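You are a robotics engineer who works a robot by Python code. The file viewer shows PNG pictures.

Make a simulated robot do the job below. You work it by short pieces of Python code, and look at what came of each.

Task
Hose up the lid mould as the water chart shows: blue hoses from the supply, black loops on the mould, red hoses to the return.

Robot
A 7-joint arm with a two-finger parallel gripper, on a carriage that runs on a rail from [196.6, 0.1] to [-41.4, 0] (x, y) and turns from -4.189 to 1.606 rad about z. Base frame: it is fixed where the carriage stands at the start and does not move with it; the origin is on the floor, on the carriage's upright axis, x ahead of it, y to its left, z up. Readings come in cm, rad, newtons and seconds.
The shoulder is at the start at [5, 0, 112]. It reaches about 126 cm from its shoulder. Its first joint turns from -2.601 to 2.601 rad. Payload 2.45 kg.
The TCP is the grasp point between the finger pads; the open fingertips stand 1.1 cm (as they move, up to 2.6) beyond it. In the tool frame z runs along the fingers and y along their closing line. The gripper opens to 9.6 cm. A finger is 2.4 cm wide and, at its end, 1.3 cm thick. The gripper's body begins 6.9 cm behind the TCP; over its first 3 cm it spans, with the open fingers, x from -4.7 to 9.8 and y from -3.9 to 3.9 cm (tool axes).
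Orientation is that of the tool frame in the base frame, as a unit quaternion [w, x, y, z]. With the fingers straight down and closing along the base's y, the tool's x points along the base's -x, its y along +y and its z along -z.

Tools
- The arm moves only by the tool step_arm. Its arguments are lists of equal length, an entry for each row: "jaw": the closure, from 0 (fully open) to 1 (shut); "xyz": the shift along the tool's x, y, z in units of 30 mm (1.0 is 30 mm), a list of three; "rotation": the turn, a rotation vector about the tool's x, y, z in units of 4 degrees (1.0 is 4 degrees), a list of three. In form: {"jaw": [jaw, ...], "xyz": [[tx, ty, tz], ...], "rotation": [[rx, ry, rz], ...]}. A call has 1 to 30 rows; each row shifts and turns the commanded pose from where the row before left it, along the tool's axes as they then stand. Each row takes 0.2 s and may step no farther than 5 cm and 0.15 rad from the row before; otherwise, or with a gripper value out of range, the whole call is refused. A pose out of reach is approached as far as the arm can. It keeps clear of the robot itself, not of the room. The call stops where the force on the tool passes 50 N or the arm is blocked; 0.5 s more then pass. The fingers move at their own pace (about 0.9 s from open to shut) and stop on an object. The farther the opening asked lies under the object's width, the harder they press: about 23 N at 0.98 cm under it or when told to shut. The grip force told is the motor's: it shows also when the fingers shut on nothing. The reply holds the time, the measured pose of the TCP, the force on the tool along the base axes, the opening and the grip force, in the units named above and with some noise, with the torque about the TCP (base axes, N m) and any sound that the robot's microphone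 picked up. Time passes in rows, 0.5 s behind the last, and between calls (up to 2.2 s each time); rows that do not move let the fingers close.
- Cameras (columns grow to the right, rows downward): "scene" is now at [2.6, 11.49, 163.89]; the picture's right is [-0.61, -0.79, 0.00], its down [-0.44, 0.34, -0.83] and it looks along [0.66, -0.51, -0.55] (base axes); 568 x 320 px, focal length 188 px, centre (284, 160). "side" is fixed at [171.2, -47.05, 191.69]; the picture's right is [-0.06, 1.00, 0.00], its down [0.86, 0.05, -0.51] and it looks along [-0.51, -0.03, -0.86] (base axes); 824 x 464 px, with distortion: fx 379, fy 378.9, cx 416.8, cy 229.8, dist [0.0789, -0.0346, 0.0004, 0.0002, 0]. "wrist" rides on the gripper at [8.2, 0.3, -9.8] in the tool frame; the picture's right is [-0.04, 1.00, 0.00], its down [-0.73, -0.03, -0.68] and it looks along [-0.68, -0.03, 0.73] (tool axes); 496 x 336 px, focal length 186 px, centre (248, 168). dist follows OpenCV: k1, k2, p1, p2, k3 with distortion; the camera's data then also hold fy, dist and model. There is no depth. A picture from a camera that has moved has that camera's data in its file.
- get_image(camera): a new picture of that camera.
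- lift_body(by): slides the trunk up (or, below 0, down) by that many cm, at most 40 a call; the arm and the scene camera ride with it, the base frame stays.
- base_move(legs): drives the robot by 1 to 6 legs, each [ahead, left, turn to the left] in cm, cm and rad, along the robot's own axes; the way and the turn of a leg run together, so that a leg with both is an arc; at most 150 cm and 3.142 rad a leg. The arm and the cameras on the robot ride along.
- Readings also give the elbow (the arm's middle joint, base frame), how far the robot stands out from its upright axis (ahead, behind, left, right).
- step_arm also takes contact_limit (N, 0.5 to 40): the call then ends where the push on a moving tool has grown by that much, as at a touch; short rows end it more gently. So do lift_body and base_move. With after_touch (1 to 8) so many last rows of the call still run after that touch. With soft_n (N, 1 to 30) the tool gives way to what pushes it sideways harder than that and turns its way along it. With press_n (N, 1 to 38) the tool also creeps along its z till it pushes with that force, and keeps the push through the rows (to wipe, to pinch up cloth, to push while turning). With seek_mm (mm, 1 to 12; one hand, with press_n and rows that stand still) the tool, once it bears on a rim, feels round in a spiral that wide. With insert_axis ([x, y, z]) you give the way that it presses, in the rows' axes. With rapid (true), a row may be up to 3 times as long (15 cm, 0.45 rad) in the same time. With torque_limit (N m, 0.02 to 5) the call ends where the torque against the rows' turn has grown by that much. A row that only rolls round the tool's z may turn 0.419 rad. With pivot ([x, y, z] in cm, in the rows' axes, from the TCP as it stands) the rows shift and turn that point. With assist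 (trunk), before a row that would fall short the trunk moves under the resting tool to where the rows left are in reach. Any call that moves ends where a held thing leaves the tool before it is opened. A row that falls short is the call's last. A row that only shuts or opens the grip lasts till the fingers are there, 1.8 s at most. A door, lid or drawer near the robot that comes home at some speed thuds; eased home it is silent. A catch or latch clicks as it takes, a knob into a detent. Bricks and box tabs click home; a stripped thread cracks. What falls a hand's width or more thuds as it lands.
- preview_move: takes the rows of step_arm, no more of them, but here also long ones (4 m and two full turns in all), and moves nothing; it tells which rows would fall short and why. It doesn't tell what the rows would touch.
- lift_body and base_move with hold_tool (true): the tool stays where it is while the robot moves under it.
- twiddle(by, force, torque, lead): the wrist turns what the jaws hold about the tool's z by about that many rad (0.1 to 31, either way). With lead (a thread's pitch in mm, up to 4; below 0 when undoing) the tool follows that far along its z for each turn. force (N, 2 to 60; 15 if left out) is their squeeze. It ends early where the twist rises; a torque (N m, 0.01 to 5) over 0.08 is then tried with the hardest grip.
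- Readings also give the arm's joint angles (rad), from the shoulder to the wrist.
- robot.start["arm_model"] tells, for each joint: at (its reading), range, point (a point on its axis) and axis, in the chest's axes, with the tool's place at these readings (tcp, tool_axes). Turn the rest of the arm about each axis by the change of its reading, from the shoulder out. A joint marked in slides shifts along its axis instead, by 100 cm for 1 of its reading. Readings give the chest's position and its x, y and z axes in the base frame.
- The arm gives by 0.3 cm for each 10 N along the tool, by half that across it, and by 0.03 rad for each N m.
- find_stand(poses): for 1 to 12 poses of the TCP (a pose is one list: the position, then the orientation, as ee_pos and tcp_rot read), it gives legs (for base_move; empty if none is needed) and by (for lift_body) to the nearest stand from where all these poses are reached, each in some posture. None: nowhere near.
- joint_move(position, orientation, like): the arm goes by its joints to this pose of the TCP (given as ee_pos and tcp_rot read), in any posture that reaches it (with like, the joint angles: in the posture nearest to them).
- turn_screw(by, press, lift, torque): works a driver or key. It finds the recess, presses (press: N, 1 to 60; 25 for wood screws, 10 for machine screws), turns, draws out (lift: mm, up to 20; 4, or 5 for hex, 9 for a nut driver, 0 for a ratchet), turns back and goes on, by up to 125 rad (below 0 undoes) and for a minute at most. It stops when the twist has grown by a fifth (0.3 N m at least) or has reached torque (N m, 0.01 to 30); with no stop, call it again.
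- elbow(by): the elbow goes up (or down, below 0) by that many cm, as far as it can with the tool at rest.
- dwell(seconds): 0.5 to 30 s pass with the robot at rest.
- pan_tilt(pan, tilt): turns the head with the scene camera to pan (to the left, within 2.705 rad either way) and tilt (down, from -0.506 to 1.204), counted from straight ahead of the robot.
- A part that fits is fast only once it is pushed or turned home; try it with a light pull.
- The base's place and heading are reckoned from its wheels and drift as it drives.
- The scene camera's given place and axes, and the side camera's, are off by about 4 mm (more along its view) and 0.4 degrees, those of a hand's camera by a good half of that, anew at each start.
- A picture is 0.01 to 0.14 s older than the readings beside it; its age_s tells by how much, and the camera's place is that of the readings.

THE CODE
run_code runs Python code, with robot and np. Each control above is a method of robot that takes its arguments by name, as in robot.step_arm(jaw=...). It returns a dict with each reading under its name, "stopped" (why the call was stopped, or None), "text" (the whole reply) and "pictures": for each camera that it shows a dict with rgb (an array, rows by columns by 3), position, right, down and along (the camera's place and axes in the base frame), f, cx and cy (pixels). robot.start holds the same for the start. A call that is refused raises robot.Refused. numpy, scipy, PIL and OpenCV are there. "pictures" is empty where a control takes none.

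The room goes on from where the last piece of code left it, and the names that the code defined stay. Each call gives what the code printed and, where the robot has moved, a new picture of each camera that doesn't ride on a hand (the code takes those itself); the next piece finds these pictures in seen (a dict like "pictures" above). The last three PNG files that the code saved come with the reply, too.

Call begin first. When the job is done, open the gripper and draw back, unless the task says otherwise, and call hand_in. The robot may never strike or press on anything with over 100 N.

Request:
begin()

```text
The code runs in /workdir/runs/start0.
clock: 0.0
ee_pos: [90.04, 15.14, 124.27]
tcp_rot: [0.001, 0.0, 1.0, 0.0]
contact_force: [-0.4, 0.5, -0.1]
torque: [0.01, -0.01, 0.01]
gripper_width: 9.61
grasp_force: 0.1
joint angles: [-0.175, 1.944, 0.229, 0.239, 0.0, -1.944, 0.175]
elbow: [80.77, 13.62, 142.38]
trunk travel left (down, up): [-62.5, 8.5]
robot x, y, heading: [0.12, -0.05, -0.001]
stands out: [217.6, 62.4, 27.8, 21.8]
chest position: [0.03, -0.08, 112.02]
chest axes: [[1.0, 0.0, 0.0], [0.0, 1.0, 0.0], [0.0, 0.0, 1.0]]
head pan, tilt: [-0.66, 0.585]
at 0 s; pictures: scene, side
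```

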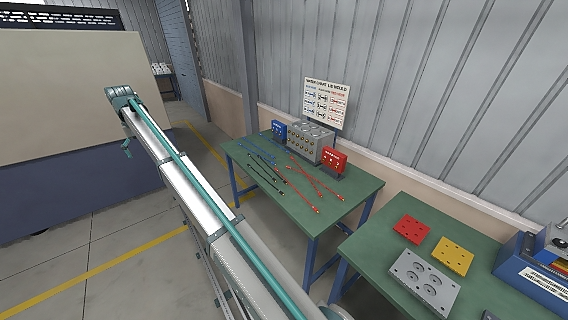

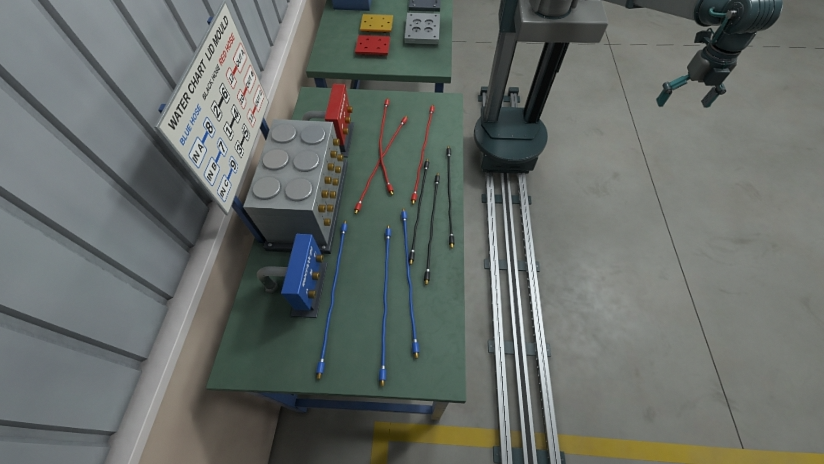

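```python
import numpy as np, cv2, json, os
from PIL import Image
s=robot.start
for k,v in s.items():
    if k not in('pictures',): print(k, v)
for c,p in s['pictures'].items():
    print(c,{k:v for k,v in p.items() if k!='rgb'})
def up(rgb,name,k=2,box=None):
    im=Image.fromarray(rgb)
    if box: im=im.crop(box)
    im=im.resize((int(im.width*k),int(im.height*k)),Image.LANCZOS); im.save(name)
up(s['pictures']['side']['rgb'],'a.png',3,(140,0,500,420))
up(s['pictures']['scene']['rgb'],'b.png',5,(210,60,400,250))
print(os.getcwd(), os.listdir('.'))
```

```text
stopped None
text clock: 0.0
ee_pos: [90.04, 15.14, 124.27]
tcp_rot: [0.001, 0.0, 1.0, 0.0]
contact_force: [-0.4, 0.5, -0.1]
torque: [0.01, -0.01, 0.01]
gripper_width: 9.61
grasp_force: 0.1
joint angles: [-0.175, 1.944, 0.229, 0.239, 0.0, -1.944, 0.175]
elbow: [80.77, 13.62, 142.38]
trunk travel left (down, up): [-62.5, 8.5]
robot x, y, heading: [0.12, -0.05, -0.001]
stands out: [217.6, 62.4, 27.8, 21.8]
chest position: [0.03, -0.08, 112.02]
chest axes: [[1.0, 0.0, 0.0], [0.0, 1.0, 0.0], [0.0, 0.0, 1.0]]
head pan, tilt: [-0.66, 0.585]
clock 0.0
ee_pos [90.04, 15.14, 124.27]
tcp_rot [0.001, 0.0, 1.0, 0.0]
contact_force [-0.4, 0.5, -0.1]
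torque [0.01, -0.01, 0.01]
gripper_width 9.61
grasp_force 0.1
joint angles [-0.175, 1.944, 0.229, 0.239, 0.0, -1.944, 0.175]
elbow [80.77, 13.62, 142.38]
trunk travel left (down, up) [-62.5, 8.5]
robot x, y, heading [0.12, -0.05, -0.001]
stands out [217.6, 62.4, 27.8, 21.8]
chest position [0.03, -0.08, 112.02]
chest axes [[1.0, 0.0, 0.0], [0.0, 1.0, 0.0], [0.0, 0.0, 1.0]]
head pan, tilt [-0.66, 0.585]
arm_model {'at': [-0.17541, 1.94499, 0.22881, 0.23946, 0.0, -1.94499, 0.17541], 'range': [[-2.56563, 2.56563], [0.66323, 2.40855], [0.0, 0.29671], [0.0, 0.29671], [-2.86234, 2.86234], [-2.00713, 2.00713], [-3.00197, 3.00197]], 'point': [[5.0, 0.0, -13.0], [5.0, 0.0, 0.0], [57.13, 9.24, 20.79], [80.91, 13.45, 30.27], [80.91, 13.45, 30.27], [90.08, 15.07, 33.93], [90.08, 15.07, 27.43]], 'axis': [[0.0, 0.0, -1.0], [0.1745, -0.9847, 0.0], [0.9165, 0.1624, 0.3655], [0.9165, 0.1624, 0.3655], [0.9165, 0.1624, 0.3655], [0.1745, -0.9847, 0.0], [0.0001, 0.0, -1.0]], 'slides': [False, False, True, True, False, False, False], 'tcp': [90.08, 15.07, 12.27], 'tool_axes': [[-1.0, 0.0, -0.0001], [0.0, 1.0, 0.0], [0.0001, 0.0, -1.0]]}
scene {'position': array([  2.6 ,  11.49, 163.89]), 'right': array([-0.6131, -0.79  ,  0.    ]), 'down': array([-0.4355,  0.338 , -0.8343]), 'along': array([ 0.6591, -0.5115, -0.5513]), 'f': 188.1, 'cx': 284.0, 'cy': 160.0, 'age_s': 0.037}
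wrist {'position': array([ 81.84,  15.34, 133.96]), 'right': array([0.0401, 0.9992, 0.0016]), 'down': array([ 0.7333, -0.0304,  0.6792]), 'along': array([ 0.6787, -0.0261, -0.7339]), 'f': 185.7, 'cx': 248.0, 'cy': 168.0, 'age_s': 0.018}
side {'position': array([171.2 , -47.05, 191.69]), 'right': array([-0.0564,  0.9984,  0.    ]), 'down': array([ 0.8582,  0.0485, -0.5109]), 'along': array([-0.5101, -0.0288, -0.8596]), 'f': 379.0, 'cx': 416.8, 'cy': 229.8, 'fy': 378.9, 'dist': array([ 0.0789, -0.0346,  0.0004,  0.0002,  0.    ]), 'model': 'radial', 'age_s': 0.042}
/workdir/runs/start0 ['now.json', '.link', '.new', 'a.png', '.mark', '.shown', 'printed.txt', 'pics', 'b.png']
at 0 s; pictures: a.png, b.png
```

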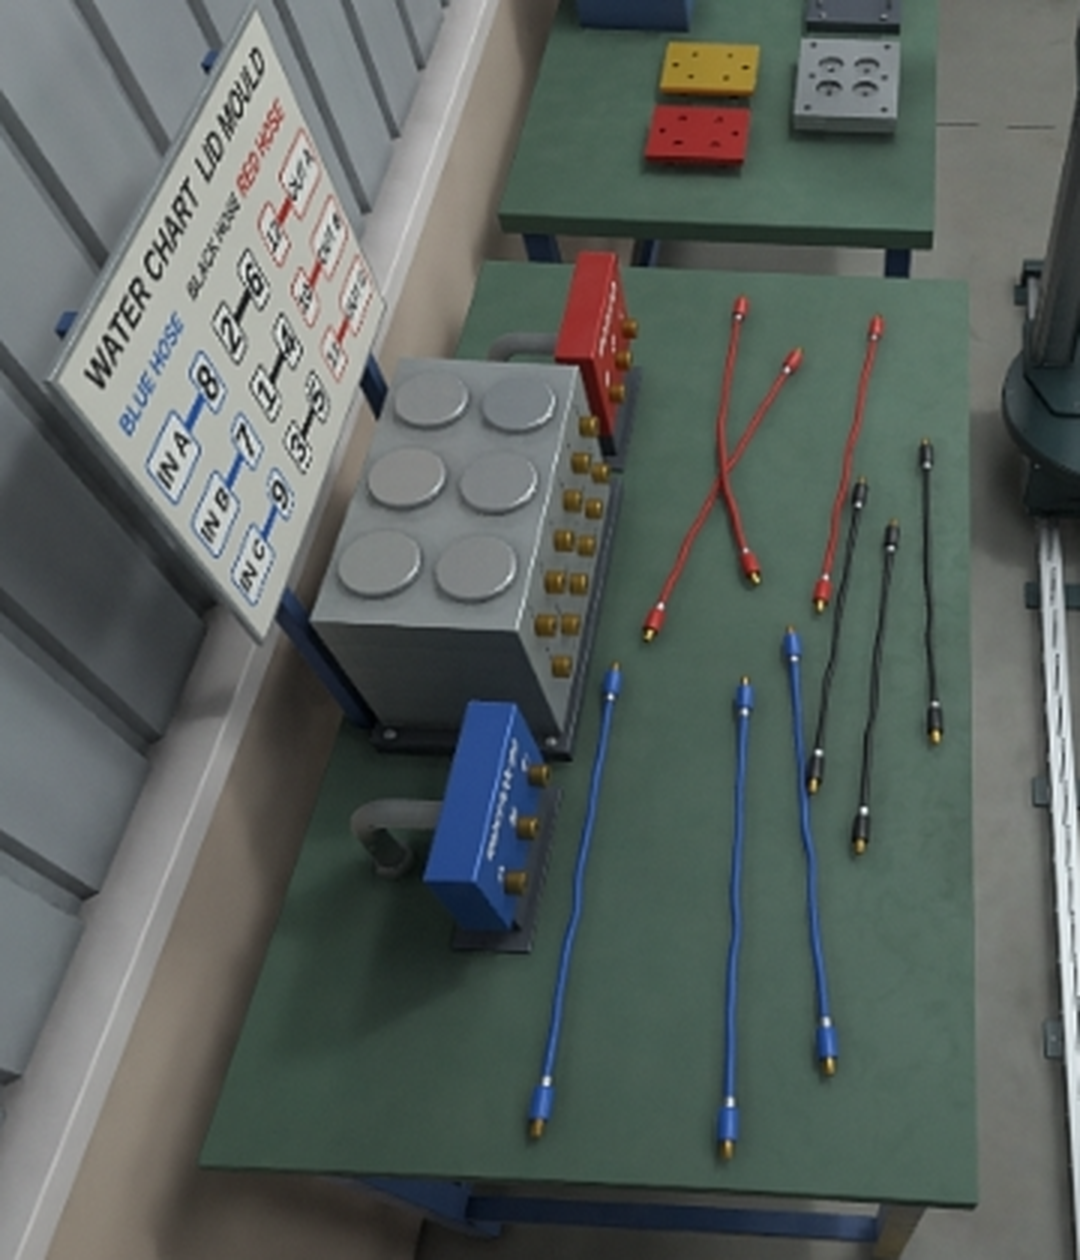

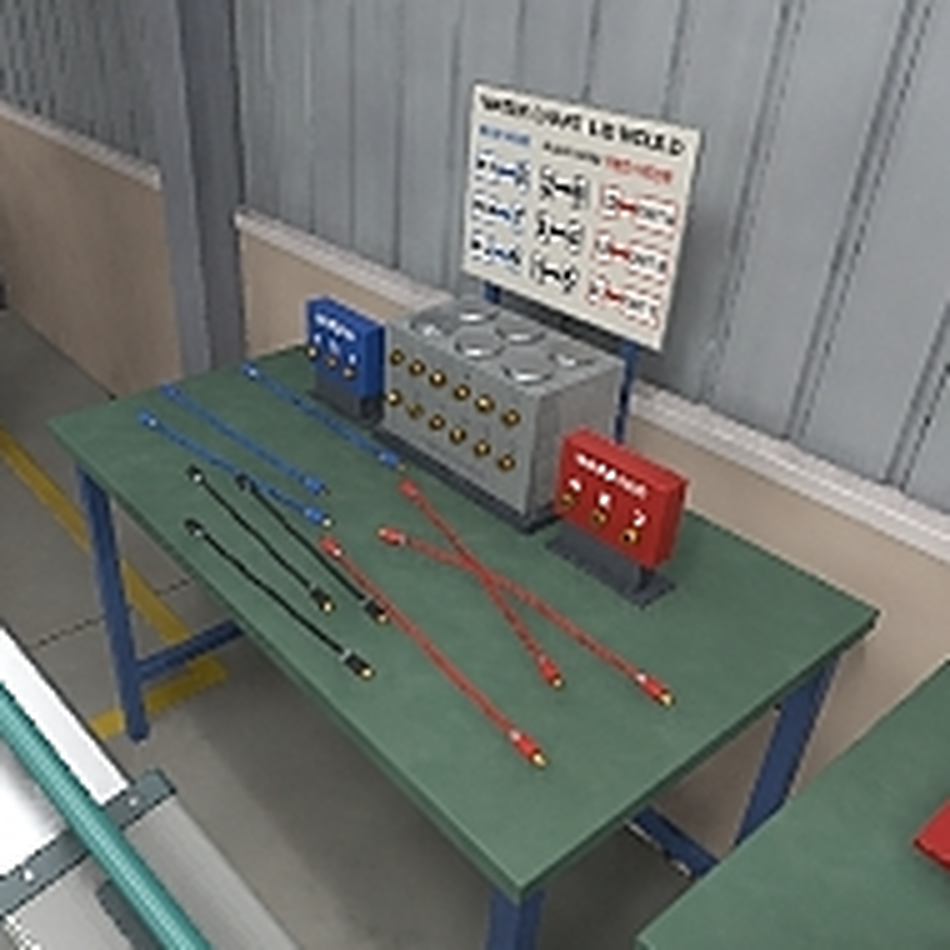

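```python
from scipy.spatial.transform import Rotation as Rot
np.set_printoptions(precision=2,suppress=True,linewidth=150)
def ray(p,u,v):
    if 'dist' in p and p.get('dist') is not None:
        K=np.array([[p['f'],0,p['cx']],[0,p.get('fy',p['f']),p['cy']],[0,0,1]])
        x,y=cv2.undistortPoints(np.array([[[u,v]]],float),K,np.array(p['dist']))[0,0]
    else:
        x,y=(u-p['cx'])/p['f'],(v-p['cy'])/p['f']
    d=x*np.array(p['right'])+y*np.array(p['down'])+np.array(p['along'])
    return np.array(p['position'],float),d/np.linalg.norm(d)
def proj(p,X):
    X=np.atleast_2d(np.array(X,float))-np.array(p['position'])
    c=np.stack([X@p['right'],X@p['down'],X@p['along']],1)
    if 'dist' in p and p.get('dist') is not None:
        K=np.array([[p['f'],0,p['cx']],[0,p.get('fy',p['f']),p['cy']],[0,0,1]])
        return cv2.projectPoints(c,np.zeros(3),np.zeros(3),K,np.array(p['dist']))[0][:,0]
    return np.stack([p['cx']+p['f']*c[:,0]/c[:,2],p['cy']+p['f']*c[:,1]/c[:,2]],1)
def onplane(p,u,v,ax,val):
    o,d=ray(p,u,v); return o+d*(val-o[ax])/d[ax]
def tri(rays):
    A=np.zeros((3,3));b=np.zeros(3)
    for o,d in rays:
        M=np.eye(3)-np.outer(d,d);A+=M;b+=M@o
    X=np.linalg.solve(A,b)
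    return X,[np.linalg.norm(np.cross(X-o,d)) for o,d in rays]
S0=s['pictures']['side'];C0=s['pictures']['scene']
sa=lambda u,v:ray(S0,140+u/3,v/3); sb=lambda u,v:ray(C0,210+u/5,60+v/5)
for n,a,b in [('table near right',(968,281),(520,895)),('table near left',(482,262),(880,610)),('table far right',(975,1203),(48,422)),
  ('red end',(877,318),(538,760)),('red end2',(741,299),(555,682)),('blk',(925,441),(367,671)),('blue',(537,1130),(247,369)),
  ('mould top front',(577,366),(538,396)),('mould top back',(400,360),(624,362)),('mould top front far',(518,630),(385,320)),
  ('sock 6',(592,426),(511,417)),('sock1',(550,625),(397,358)),('sock7',(565,666),(393,399)),('sock12',(604,472),(505,463)),('outC',(632,327),(630,537)),('inA',(520,883),(312,352)),('chart',(258,8),(700,130))]:
    print(n,*tri([sa(*a),sb(*b)]))
up(s['pictures']['wrist']['rgb'],'a.png',2)
```

```text
table near right [ 37.29 -34.62  80.97] [np.float64(0.505104558529297), np.float64(0.505104558529316)]
table near left [  37.8  -104.12   81.01] [np.float64(0.380989270209589), np.float64(0.38098927020957224)]
table far right [157.52 -34.84  81.31] [np.float64(0.2650751555513862), np.float64(0.26507515555138167)]
red end [ 47.2  -47.26  82.51] [np.float64(0.4884023944484999), np.float64(0.48840239444850075)]
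red end2 [ 52.54 -61.21  85.65] [np.float64(5.41001707033277), np.float64(5.4100170703327795)]
blk [ 69.52 -40.42  82.98] [np.float64(0.37693238157677017), np.float64(0.37693238157677833)]
blue [153.68 -74.54  81.72] [np.float64(0.04619876390784154), np.float64(0.046198763907854865)]
mould top front [ 80.77 -79.04 103.95] [np.float64(0.26849895766147547), np.float64(0.2684989576614788)]
mould top back [ 81.04 -97.86 103.69] [np.float64(0.336014086864577), np.float64(0.3360140868645675)]
mould top front far [114.64 -78.8  104.08] [np.float64(0.23672603129127687), np.float64(0.23672603129127828)]
sock 6 [ 84.57 -77.87  99.26] [np.float64(0.05849295967612064), np.float64(0.05849295967612559)]
sock1 [110.49 -77.85  99.02] [np.float64(0.05985062064608914), np.float64(0.05985062064609669)]
sock7 [110.77 -77.62  91.67] [np.float64(0.29139756796626365), np.float64(0.29139756796625027)]
sock12 [ 84.57 -77.73  91.7 ] [np.float64(0.25520796098259657), np.float64(0.2552079609826032)]
outC [ 61.09 -77.73  91.66] [np.float64(0.41403008557867044), np.float64(0.4140300855786998)]
inA [134.33 -77.59  91.65] [np.float64(0.25520372091837434), np.float64(0.2552037209183556)]
chart [ 76.58 -99.45 137.19] [np.float64(0.16151555800762724), np.float64(0.16151555800758485)]
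at 0 s; pictures: a.png
```

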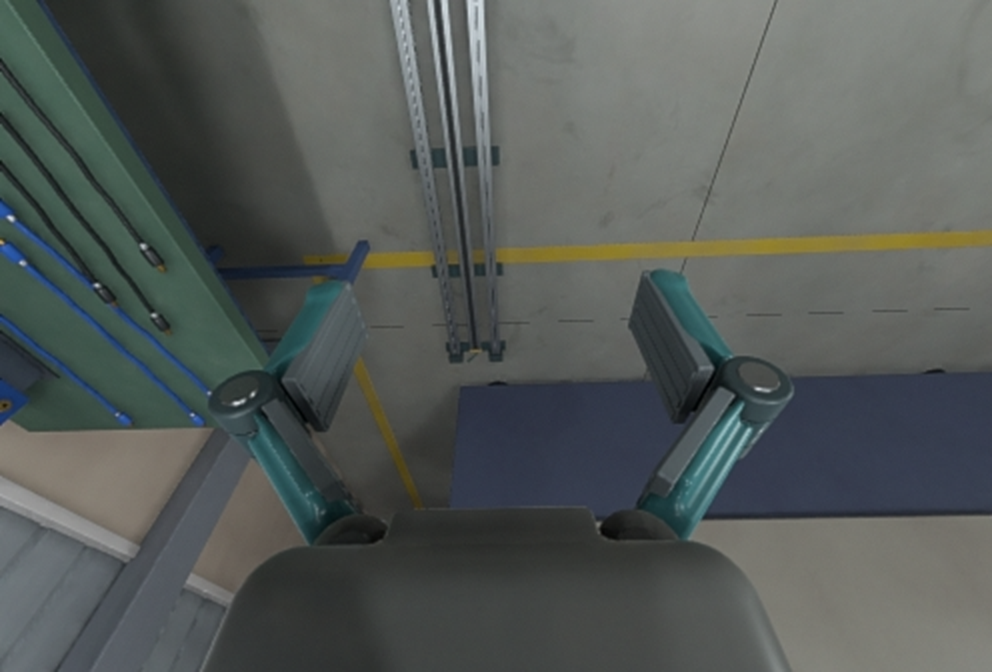

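```python
def Rq(q): return Rot.from_quat([q[1],q[2],q[3],q[0]])
def qR(R):
    q=R.as_quat(); return [float(q[3]),float(q[0]),float(q[1]),float(q[2])]
ST={'r':s,'jaw':0.0}
def upd(r):
    if 'ee_pos' in r: ST['r']=r
    return r
def pose(): return np.array(ST['r']['ee_pos'],float),Rq(ST['r']['tcp_rot'])
def rows_for(p0,R0,way,step=3.0,astep=0.1):
    xyz=[];rot=[]
    for p1,R1 in way:
        p1=np.array(p1,float)
        rv=(R0.inv()*R1).as_rotvec()
        n=max(1,int(np.ceil(max(np.linalg.norm(p1-p0)/step,np.linalg.norm(rv)/astep))))
        for i in range(n):
            Ri=R0*Rot.from_rotvec(rv*i/n)
            xyz.append((Ri.inv().apply((p1-p0)/n)/3.0).tolist()); rot.append((rv/n/np.radians(4)).tolist())
        p0,R0=p1,R1
    return xyz,rot
def brief(r):
    print('pos',r['ee_pos'],'q',r['tcp_rot'],'F',r['contact_force'],'T',r['torque'],'w',r['gripper_width'],'g',r['grasp_force'],'stop',r['stopped'])
    known=('clock','ee_pos','tcp_rot','contact_force','torque','gripper_width','grasp_force','joint angles','elbow','trunk','robot x','stands','chest','head')
    ex=[l for l in r['text'].split('\n') if not l.startswith(known)]
    if ex: print('   >>',' | '.join(ex))
def path(way,jaw=None,step=3.0,astep=0.1,quiet=False,**kw):
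    if jaw is not None: ST['jaw']=jaw
    p0,R0=pose()
    xyz,rot=rows_for(p0,R0,way,step,astep)
    for i in range(0,len(xyz),30):
        r=upd(robot.step_arm(jaw=[ST['jaw']]*len(xyz[i:i+30]),xyz=xyz[i:i+30],rotation=rot[i:i+30],**kw))
        if r['stopped']: break
    if not quiet or r['stopped']: brief(r)
    return r
def go(p,R=None,**kw):
    return path([(p,R if R is not None else pose()[1])],**kw)
def prev(way,step=3.0,astep=0.1):
    p0,R0=pose()
    xyz,rot=rows_for(p0,R0,way,step,astep)
    r=robot.preview_move(jaw=[ST['jaw']]*len(xyz),xyz=xyz,rotation=rot); return r['text']
def toolR(yaw_deg,tilt_deg):
    # yaw: heading of the tool's -x side (where a held plug points); tilt: fingers lean that way from straight down
    return Rot.from_euler('z',yaw_deg,degrees=True)*Rot.from_euler('y',180-tilt_deg,degrees=True)
def img(c):
    r=robot.get_image(camera=c); upd(r); return r['pictures'][c]
print(toolR(0,30).as_matrix())
go([62,0,126],toolR(0,0))
r=upd(robot.base_move(legs=[[92,0,0]])); print(r['text'])
r=upd(robot.pan_tilt(pan=-1.57,tilt=0.7)); print(r['text'])
```

```text
[[-0.87  0.    0.5 ]
 [ 0.    1.    0.  ]
 [-0.5   0.   -0.87]]
pos [75.64, 7.28, 124.88] q [0.009, 0.001, 1.0, 0.002] F [-0.6, -0.1, 0.4] T [-0.01, -0.03, 0.0] w 9.61 g 0.0 stop None
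   >> out of reach, approached as far as the arm can: row 6 (row 6: joint 6 at its end (1 is at the shoulder); short by 1.1 cm and 0.017 rad) | joints allow a turn about the tool's z of: [2.793, -2.967]
clock: 6.6
ee_pos: [167.74, 6.55, 125.09]
tcp_rot: [0.008, 0.005, 1.0, 0.001]
contact_force: [-0.5, 0.2, 0.0]
torque: [0.02, 0.0, 0.0]
gripper_width: 9.61
grasp_force: 0.1
joint angles: [-0.101, 2.026, 0.159, 0.169, 0.002, -2.011, 0.103]
elbow: [158.47, 5.8, 142.0]
trunk travel left (down, up): [-62.5, 8.5]
robot x, y, heading: [92.23, 0.18, -0.009]
stands out: [125.7, 154.6, 27.8, 21.8]
chest position: [92.16, -0.05, 111.99]
chest axes: [[1.0, -0.0092, 0.0003], [0.0092, 1.0, 0.0], [-0.0003, 0.0, 1.0]]
head pan, tilt: [-0.66, 0.585]
clock: 8.2
ee_pos: [167.75, 6.58, 124.95]
tcp_rot: [0.008, 0.005, 1.0, 0.001]
contact_force: [0.3, 0.1, 0.1]
torque: [0.03, 0.01, 0.01]
gripper_width: 9.61
grasp_force: 0.1
joint angles: [-0.101, 2.026, 0.159, 0.169, 0.002, -2.011, 0.103]
elbow: [158.28, 5.65, 142.22]
trunk travel left (down, up): [-62.5, 8.5]
robot x, y, heading: [92.27, 0.18, -0.009]
stands out: [125.6, 154.6, 22.0, 21.9]
chest position: [92.19, -0.01, 111.99]
chest axes: [[1.0, -0.0092, 0.0], [0.0092, 1.0, 0.0], [0.0, 0.0, 1.0]]
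head pan, tilt: [-1.569, 0.702]
at 8 s; pictures: scene, side
```

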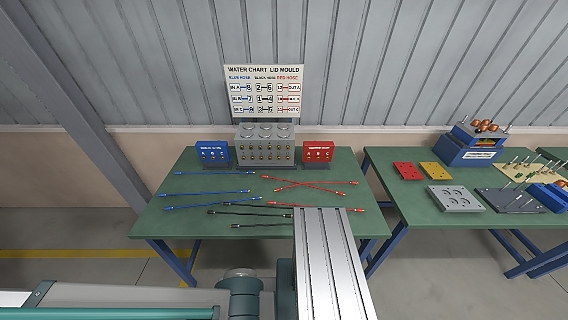

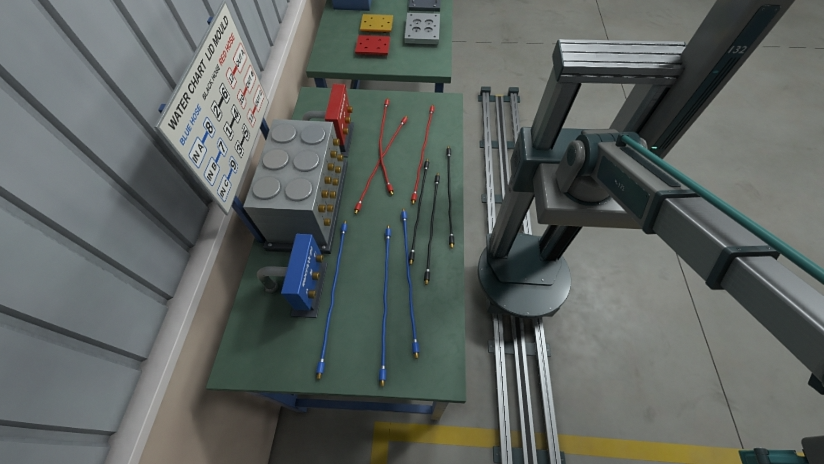

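```python
r=upd(robot.lift_body(by=6)); 
r=upd(robot.base_move(legs=[[5,0,0],[0,0,-1.562]])); print(r['text'])
r=upd(robot.pan_tilt(pan=-0.1,tilt=0.75))
w=img('wrist'); up(w['rgb'],'a.png',2)
```

```text
clock: 14.1
ee_pos: [105.23, -75.5, 131.07]
tcp_rot: [0.007, 0.703, 0.711, -0.003]
contact_force: [-0.3, 0.1, 0.0]
torque: [-0.01, 0.0, 0.03]
gripper_width: 9.61
grasp_force: 0.0
joint angles: [-0.101, 2.023, 0.159, 0.168, 0.003, -2.009, 0.103]
elbow: [104.07, -66.34, 148.52]
trunk travel left (down, up): [-68.8, 2.2]
robot x, y, heading: [97.18, 0.22, -1.558]
stands out: [80.2, 21.8, 120.6, 159.6]
chest position: [97.12, -0.01, 118.19]
chest axes: [[0.0115, -0.9999, 0.0], [0.9999, 0.0115, 0.0001], [-0.0001, 0.0, 1.0]]
head pan, tilt: [-1.569, 0.702]
at 16 s; pictures: scene, side, a.png
```

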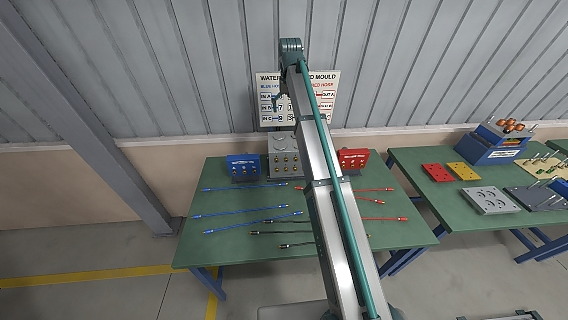

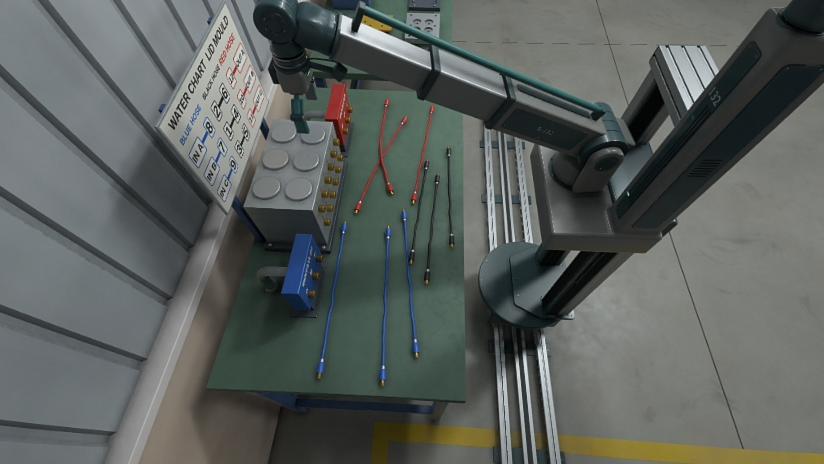

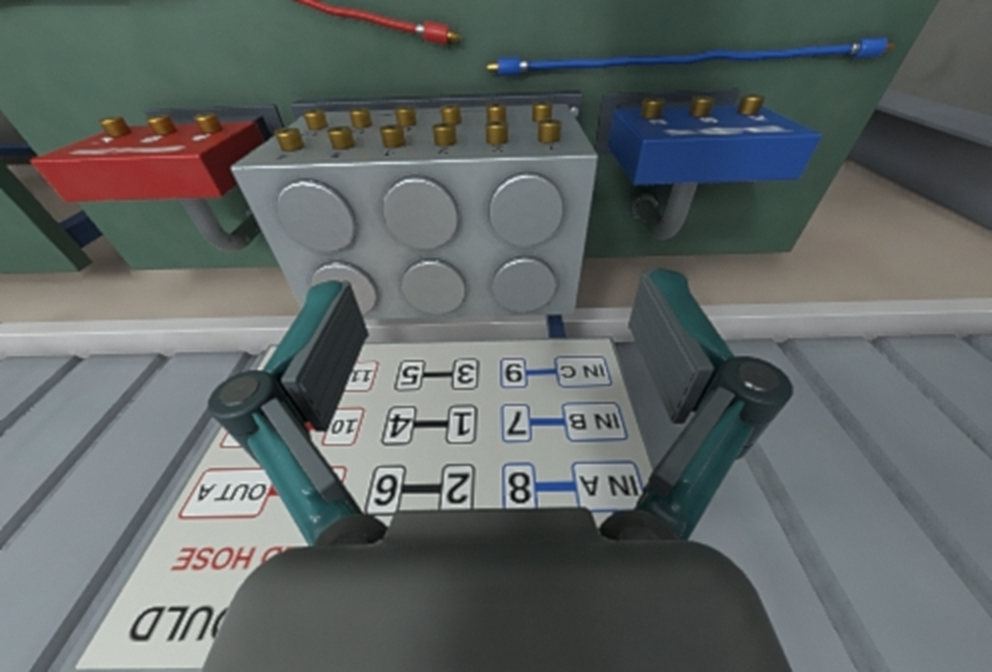

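```python
def show(p,name,k=2,box=None,flip=True):
    im=Image.fromarray(p['rgb'])
    if box: im=im.crop(box)
    im=im.resize((int(im.width*k),int(im.height*k)),Image.BICUBIC)
    if flip: im=im.rotate(180)
    im.save(name)
go([97.5,-70,120],toolR(-90,25))
W1=img('wrist'); show(W1,'a.png',2.5)
go([97.5,-68,101],toolR(-90,30))
W2=img('wrist'); show(W2,'b.png',3)
```

```text
pos [97.56, -70.1, 120.01] q [0.154, 0.692, 0.689, -0.151] F [-0.6, 0.0, -0.2] T [-0.02, 0.04, 0.01] w 9.61 g 0.0 stop None
   >> joints allow a turn about the tool's z of: [2.967, -2.967]
pos [97.54, -68.1, 100.83] q [0.182, 0.683, 0.684, -0.183] F [-0.3, -0.5, -0.1] T [0.03, 0.01, 0.0] w 9.61 g 0.1 stop None
   >> joints allow a turn about the tool's z of: [2.967, -2.967]
at 20 s; pictures: scene, side, a.png, b.png
```

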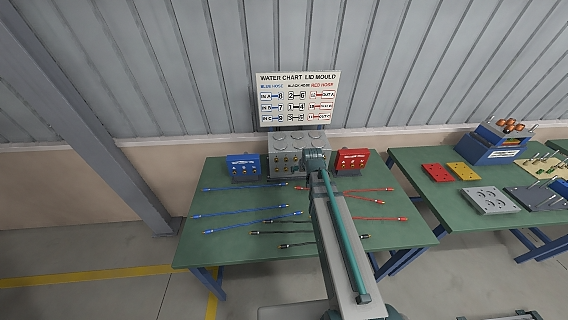

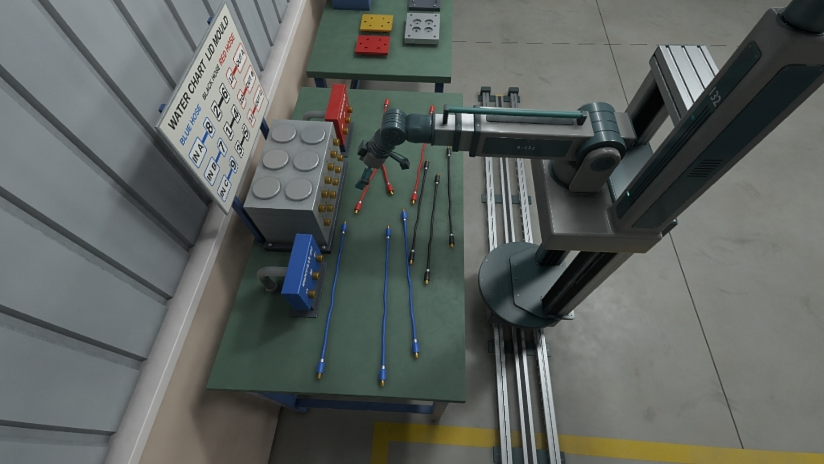

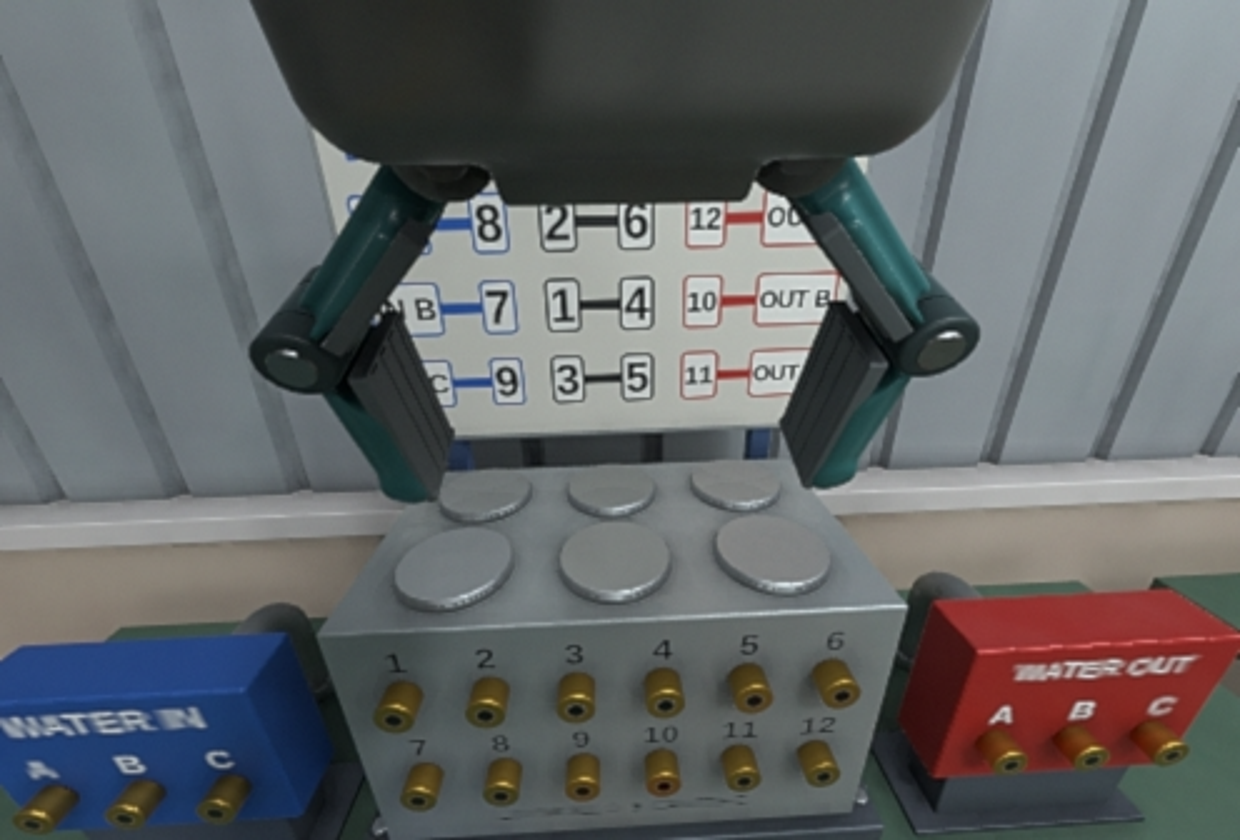

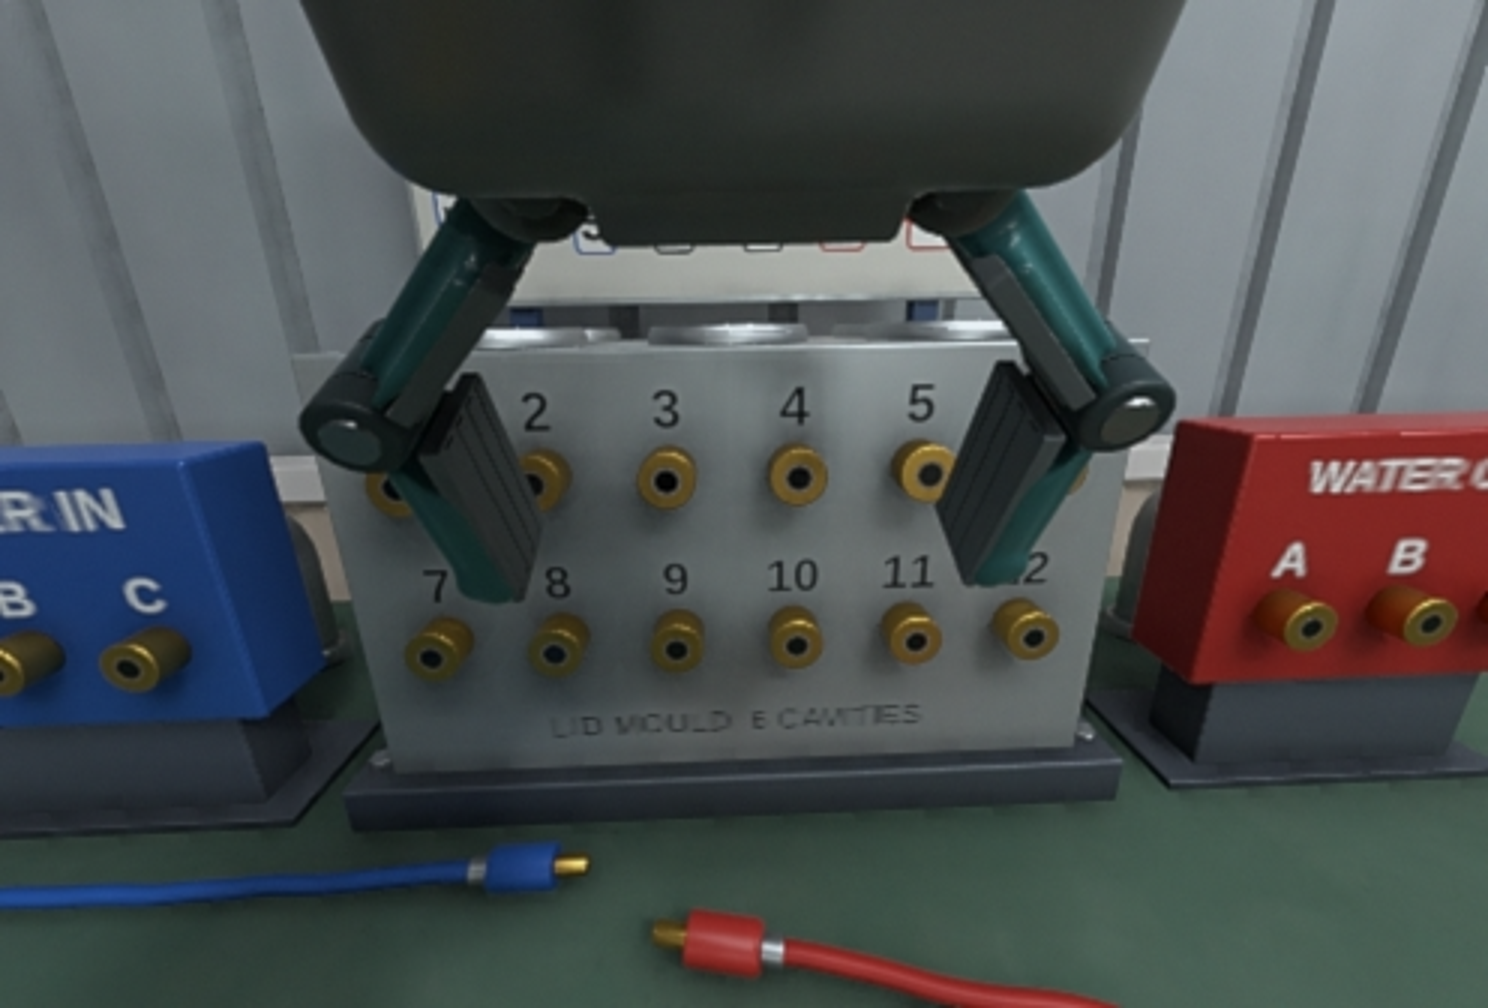

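```python
def shot(n=3):
    # picture plus averaged pose
    P=[];Q=[];ims=[]
    for i in range(n):
        r=robot.get_image(camera='wrist'); upd(r)
        p=r['pictures']['wrist']; ims.append(p['rgb'].astype(float))
        if 'ee_pos' in r: P.append(r['ee_pos']);Q.append(Rq(r['tcp_rot']).as_quat())
    p=dict(p); p['rgb']=np.mean(ims,0).round().astype(np.uint8)
    if P:
        p['tp']=np.mean(P,0); p['tR']=Rot.from_quat(Q).mean(); p['P']=np.array(P)
    return p
r=robot.get_image(camera='wrist'); print(r.keys()); print(r['text'])
p=shot(5); print({k:v for k,v in p.items() if k!='rgb'})
```

```text
dict_keys(['stopped', 'text', 'taken', 'pictures'])
taken
{'position': array([ 97.87, -55.91, 105.29]), 'right': array([ 1.  , -0.03,  0.02]), 'down': array([-0.03, -0.3 ,  0.95]), 'along': array([-0.03, -0.95, -0.3 ]), 'f': 185.7, 'cx': 248.0, 'cy': 168.0, 'age_s': 0.025}
at 20 s; pictures: none, as the robot has not moved
```

```python
np.set_printoptions(precision=4,suppress=True,linewidth=150)
for i in range(4):
    p=img('wrist'); print(p['position'],p['right'],p['along'], p['rgb'][100,100])
for i in range(4):
    r=upd(robot.dwell(seconds=0.5)); p=img('wrist')
    tp,tR=pose()
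    print(r['ee_pos'],r['tcp_rot'],r['contact_force'],p['position'],tR.inv().apply(p['position']-tp),tR.inv().apply(p['right']),tR.inv().apply(p['along']))
```

```text
[ 97.87 -55.91 105.29] [ 0.9993 -0.0339  0.0165] [-0.0275 -0.9541 -0.2982] [17 20 23]
[ 97.87 -55.91 105.29] [ 0.9993 -0.0339  0.0165] [-0.0275 -0.9541 -0.2982] [20 24 27]
[ 97.87 -55.91 105.29] [ 0.9993 -0.0339  0.0165] [-0.0275 -0.9541 -0.2982] [17 21 23]
[ 97.87 -55.91 105.29] [ 0.9993 -0.0339  0.0165] [-0.0275 -0.9541 -0.2982] [19 22 24]
[97.56, -68.12, 100.81] [0.181, 0.683, 0.684, -0.183] [-0.2, 0.4, -0.5] [ 97.88 -55.93 105.29] [ 8.3473  0.3139 -9.9495] [-0.0397  0.9992  0.0002] [-0.6788 -0.0272  0.7339]
[97.55, -68.12, 100.81] [0.181, 0.683, 0.684, -0.183] [0.3, 0.2, -0.4] [ 97.88 -55.93 105.29] [ 8.3473  0.3239 -9.9495] [-0.0398  0.9992  0.0002] [-0.6787 -0.0272  0.734 ]
[97.55, -68.12, 100.81] [0.181, 0.683, 0.684, -0.183] [0.1, 0.7, -0.1] [ 97.88 -55.93 105.29] [ 8.3473  0.3239 -9.9495] [-0.0397  0.9992  0.0002] [-0.6787 -0.0272  0.734 ]
[97.55, -68.12, 100.81] [0.181, 0.683, 0.684, -0.183] [0.3, -0.2, 0.4] [ 97.88 -55.93 105.29] [ 8.3473  0.3239 -9.9495] [-0.0397  0.9992  0.0002] [-0.6787 -0.0272  0.734 ]
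at 22 s; pictures: scene, side
```

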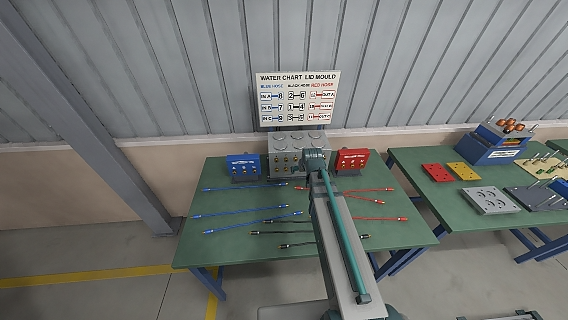

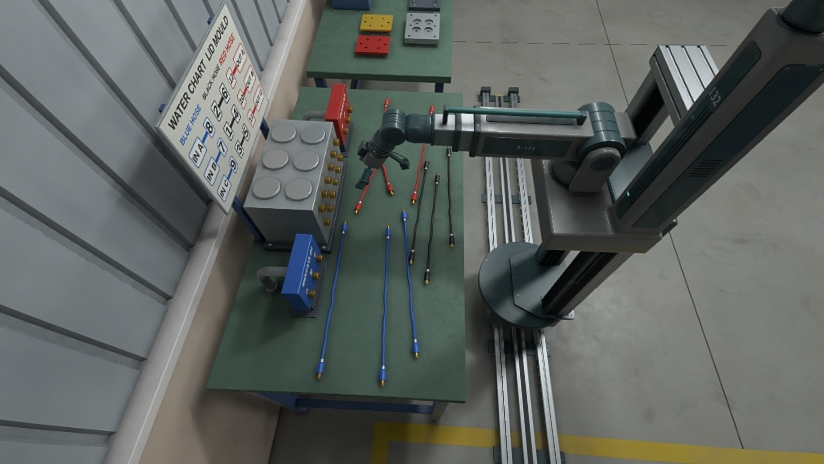

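```python
def shot(n=3,dw=True):
    if dw: upd(robot.dwell(seconds=0.5))
    ims=[]
    for i in range(n):
        p=robot.get_image(camera='wrist')['pictures']['wrist']; ims.append(p['rgb'].astype(float))
    p=dict(p); p['rgb']=np.mean(ims,0).round().astype(np.uint8)
    p['tp'],p['tR']=pose(); p['q']=ST['r']['joint angles']
    return p
CAL=[shot()]
def tR2(yaw,tilt,roll=0):
    return Rot.from_euler('z',yaw,degrees=True)*Rot.from_euler('x',roll,degrees=True)*Rot.from_euler('y',180-tilt,degrees=True)
for P,a in [([97.5,-71,96],(-90,30)),([108,-71,96],(-90,30)),([108,-71,102],(-90,30)),([118,-70,96],(-110,30)),([129,-71,96],(-90,30)),([122,-68,99],(-65,20)),
            ([100,-69,100],(-90,25,20)),([95,-69,100],(-90,25,-20)),([87,-71,102],(-90,30)),([87,-71,96],(-90,30)),([77,-70,96],(-70,30)),([66,-71,96],(-90,30)),([72,-68,99],(-115,20)),([97.5,-70,96],(-90,45)),([97.5,-66,100],(-90,10))]:
    r=go(P,tR2(*a),quiet=True)
    p=shot(); CAL.append(p)
    print(P,p['tp'],np.degrees((tR2(*a).inv()*p['tR']).as_rotvec()).round(2),p['tR'].inv().apply(p['position']-p['tp']).round(2),p['tR'].inv().apply(p['along']), ST['r']['chest position'])
```

```text
[97.5, -71, 96] [ 97.51 -70.91  96.13] [-0.06 -0.25  0.1 ] [ 8.16  0.42 -9.75] [-0.6782 -0.0275  0.7344] [97.13, -0.0, 118.19]
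[108, -71, 96] [108.   -70.82  96.19] [-0.23 -0.23  0.06] [ 8.1   0.19 -9.5 ] [-0.6781 -0.0273  0.7345] [97.13, -0.0, 118.19]
[108, -71, 102] [107.91 -71.25 101.82] [ 0.29  0.34 -0.16] [ 8.18  0.28 -9.8 ] [-0.6782 -0.0265  0.7345] [97.13, -0.0, 118.19]
[118, -70, 96] [118.05 -69.82  96.03] [-0.08 -0.19  0.01] [ 8.11  0.42 -9.83] [-0.6802 -0.0233  0.7327] [97.13, -0.0, 118.19]
[129, -71, 96] [128.96 -71.11  96.06] [-0.06  0.1   0.1 ] [ 8.11  0.21 -9.67] [-0.6783 -0.0276  0.7343] [97.13, -0.0, 118.19]
[122, -68, 99] [121.88 -68.01  99.16] [-0.21  0.03 -0.26] [ 8.19  0.3  -9.56] [-0.6778 -0.0268  0.7347] [97.13, -0.0, 118.19]
[100, -69, 100] [100.17 -68.81 100.02] [ 0.42 -0.36  0.17] [ 8.12  0.23 -9.61] [-0.6785 -0.0283  0.734 ] [97.13, -0.0, 118.19]
[95, -69, 100] [ 95.01 -69.06  99.79] [-0.27  0.18 -0.13] [ 8.12  0.24 -9.75] [-0.6793 -0.0267  0.7333] [97.13, -0.0, 118.19]
[87, -71, 102] [ 86.98 -70.94 102.05] [0.08 0.   0.31] [ 8.11  0.11 -9.55] [-0.6794 -0.0232  0.7334] [97.13, -0.0, 118.19]
[87, -71, 96] [ 86.94 -70.98  95.94] [-0.12 -0.08 -0.14] [ 8.08  0.28 -9.69] [-0.6793 -0.0264  0.7333] [97.13, -0.0, 118.19]
[77, -70, 96] [ 77.18 -69.9   95.98] [ 0.06 -0.12  0.26] [ 8.06 -0.01 -9.89] [-0.6787 -0.0244  0.734 ] [97.13, -0.0, 118.19]
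[66, -71, 96] [ 65.82 -71.25  96.21] [-0.13  0.   -0.47] [ 8.31  0.23 -9.49] [-0.6782 -0.0266  0.7344] [97.13, -0.0, 118.19]
[72, -68, 99] [ 71.81 -68.09  98.89] [ 0.13 -0.3   0.21] [ 8.23  0.43 -9.72] [-0.6771 -0.0265  0.7354] [97.13, -0.0, 118.19]
[97.5, -70, 96] [ 97.67 -69.82  96.  ] [-0.29  0.21 -0.06] [ 8.22  0.35 -9.84] [-0.6781 -0.0269  0.7345] [97.13, -0.0, 118.19]
[97.5, -66, 100] [ 97.58 -66.05 100.16] [ 0.15 -0.06 -0.09] [ 8.13  0.24 -9.66] [-0.6791 -0.0265  0.7337] [97.13, -0.0, 118.19]
at 53 s; pictures: scene, side
```

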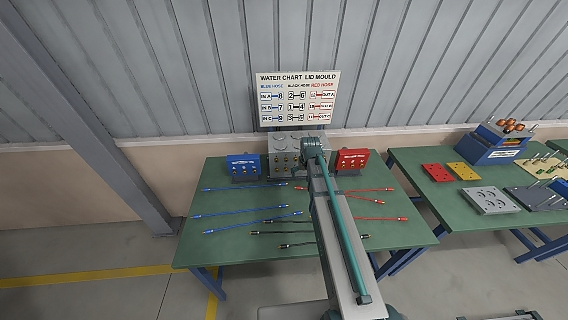

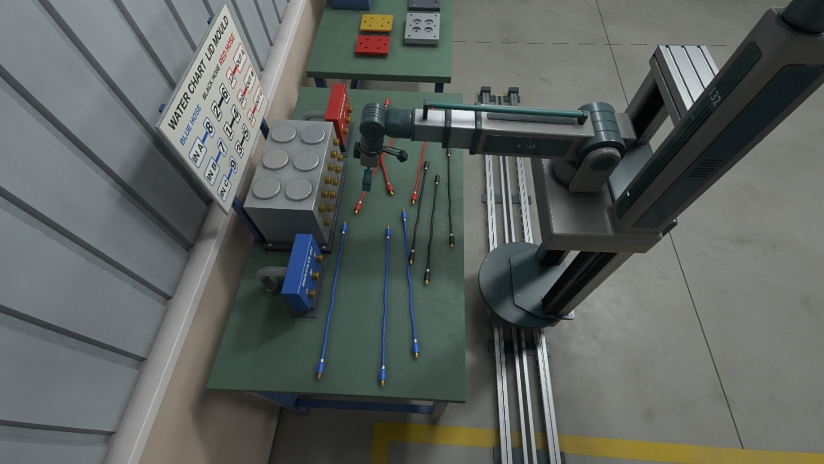

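```python
from scipy.optimize import least_squares
from scipy import ndimage as ndi
names=[str(i) for i in range(1,13)]+['IA','IB','IC','OA','OB','OC']
SK={}
for i in range(6):
    SK[str(i+1)]=np.array([110.6-5.2*i,-76.7,99.2]); SK[str(i+7)]=np.array([110.6-5.2*i,-76.7,91.7])
for i,c in enumerate('ABC'):
    SK['I'+c]=np.array([134.3-5.2*i,-76.7,91.7]); SK['O'+c]=np.array([71.5-5.2*i,-76.7,91.7])
def hole(p,uv,dist,win=None):
    # dark hole centre inside a brass ring
    rp=p['f']*0.45/dist
    win=win or int(rp*3+3)
    u0,v0=int(round(uv[0])),int(round(uv[1]))
    H,W=p['rgb'].shape[:2]
    if u0-win<0 or v0-win<0 or u0+win>=W or v0+win>=H: return None
    c=p['rgb'][v0-win:v0+win+1,u0-win:u0+win+1].astype(float)
    k=4
    c=cv2.resize(c,None,fx=k,fy=k,interpolation=cv2.INTER_CUBIC)
    br=(c[...,0]-c[...,2]>14)&(c[...,1]>c[...,2]+6)
    f=ndi.binary_fill_holes(br)&~br
    l,n=ndi.label(f)
    if n==0: return None
    a=ndi.sum(f,l,range(1,n+1)); j=np.argmax(a)
    if a[j]<0.35*np.pi*(rp*k)**2: return None
    m=l==j+1
    yy,xx=ndi.center_of_mass(m)
    return np.array([u0-win+(xx+0.5)/k-0.5,v0-win+(yy+0.5)/k-0.5]),np.sqrt(a[j]/np.pi)/k*dist/p['f']
OBS=[]
for i,p in enumerate(CAL):
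    for n in names:
        d=(SK[n]-p['position'])@p['along']
        if d<5: continue
        h=hole(p,proj(p,SK[n])[0],d)
        if h is not None: OBS.append((i,n,h[0],h[1]))
print(len(OBS),np.median([o[3] for o in OBS]))
def camM(p): return np.stack([p['right'],p['down'],p['along']],1)
def corr(p,c):
    M=camM(p); M2=M@Rot.from_rotvec(c[3:6]).as_matrix()
    q=dict(p); q['position']=np.array(p['position'])+M@c[:3]; q['right'],q['down'],q['along']=M2.T
    q['f']=p['f']*(1+c[6]); q['cx']=p['cx']-0.5; q['cy']=p['cy']-0.5
    return q
def res(x,usef=1):
    c=x[:7].copy(); X=x[7:].reshape(-1,3); Q=[corr(p,c) for p in CAL]
    return np.concatenate([proj(Q[i],X[names.index(n)])[0]-uv for i,n,uv,_ in OBS]+[c[:3]/0.3*0.3,c[3:6]/0.005*0.3,[c[6]/0.003*0.3]])
x0=np.concatenate([np.zeros(7),np.concatenate([SK[n] for n in names])])
so=least_squares(res,x0,loss='soft_l1',f_scale=0.4)
print(so.x[:7]); rr=res(so.x)[:-7].reshape(-1,2); print('rms',np.sqrt((rr**2).mean(0)),np.median(abs(rr),0))
for n,X in zip(names,so.x[7:].reshape(-1,3)): print(n,X,sum(o[1]==n for o in OBS))
for i in range(len(CAL)):
    m=[o[0]==i for o in OBS]; print(i,sum(m),rr[m].mean(0),rr[m].std(0))
```

```text
142 0.45064736619883095
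[ 0.0705 -0.0523  0.4306  0.0046 -0.0003  0.0012 -0.0009]
rms [0.5003 0.4804] [0.2317 0.2951]
1 [110.6879 -77.4497  99.4708] 6
2 [105.4727 -77.5004  99.4601] 7
3 [100.2791 -77.4721  99.4719] 10
4 [ 95.0935 -77.4663  99.4753] 7
5 [ 89.8502 -77.5211  99.4517] 9
6 [ 84.6574 -77.4886  99.4803] 7
7 [110.6871 -77.4082  91.9799] 11
8 [105.4637 -77.4191  91.9714] 11
9 [100.2812 -77.4404  91.9732] 9
10 [ 95.0635 -77.4987  91.9128] 9
11 [ 89.8247 -77.5047  91.9226] 8
12 [ 84.6566 -77.4625  91.9398] 12
IA [134.2428 -77.4227  91.9564] 4
IB [128.6932 -77.4778  91.9266] 7
IC [123.1555 -77.4201  91.9319] 7
OA [ 72.1408 -77.411   91.9536] 7
OB [ 66.6383 -77.4192  91.9799] 8
OC [ 61.241  -77.1983  92.106 ] 3
0 12 [-0.2896  0.6205] [0.4802 0.1551]
1 7 [-1.0822  0.3572] [0.2156 0.0863]
2 11 [0.1727 0.5673] [0.248  0.2753]
3 13 [-0.0301 -0.139 ] [0.1499 0.1299]
4 5 [-1.2289 -0.468 ] [0.7228 0.1419]
5 6 [ 0.2464 -0.0041] [0.342  0.1412]
6 6 [-0.0608  0.3042] [0.1341 0.2111]
7 12 [ 0.0714 -0.1576] [0.1655 0.1128]
8 10 [ 0.0899 -0.2228] [0.1643 0.2034]
9 12 [ 0.3342 -0.1378] [0.2549 0.1568]
10 10 [ 0.0771 -0.1255] [0.2424 0.1559]
11 7 [-0.2659 -1.0673] [0.3931 0.41  ]
12 5 [0.2225 0.6984] [0.2578 0.3094]
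13 5 [-0.8058  0.2561] [0.1748 0.0894]
14 9 [ 0.1653 -0.625 ] [0.2841 0.1749]
15 12 [0.0778 0.1369] [0.1984 0.3156]
at 53 s; pictures: none, as the robot has not moved
```

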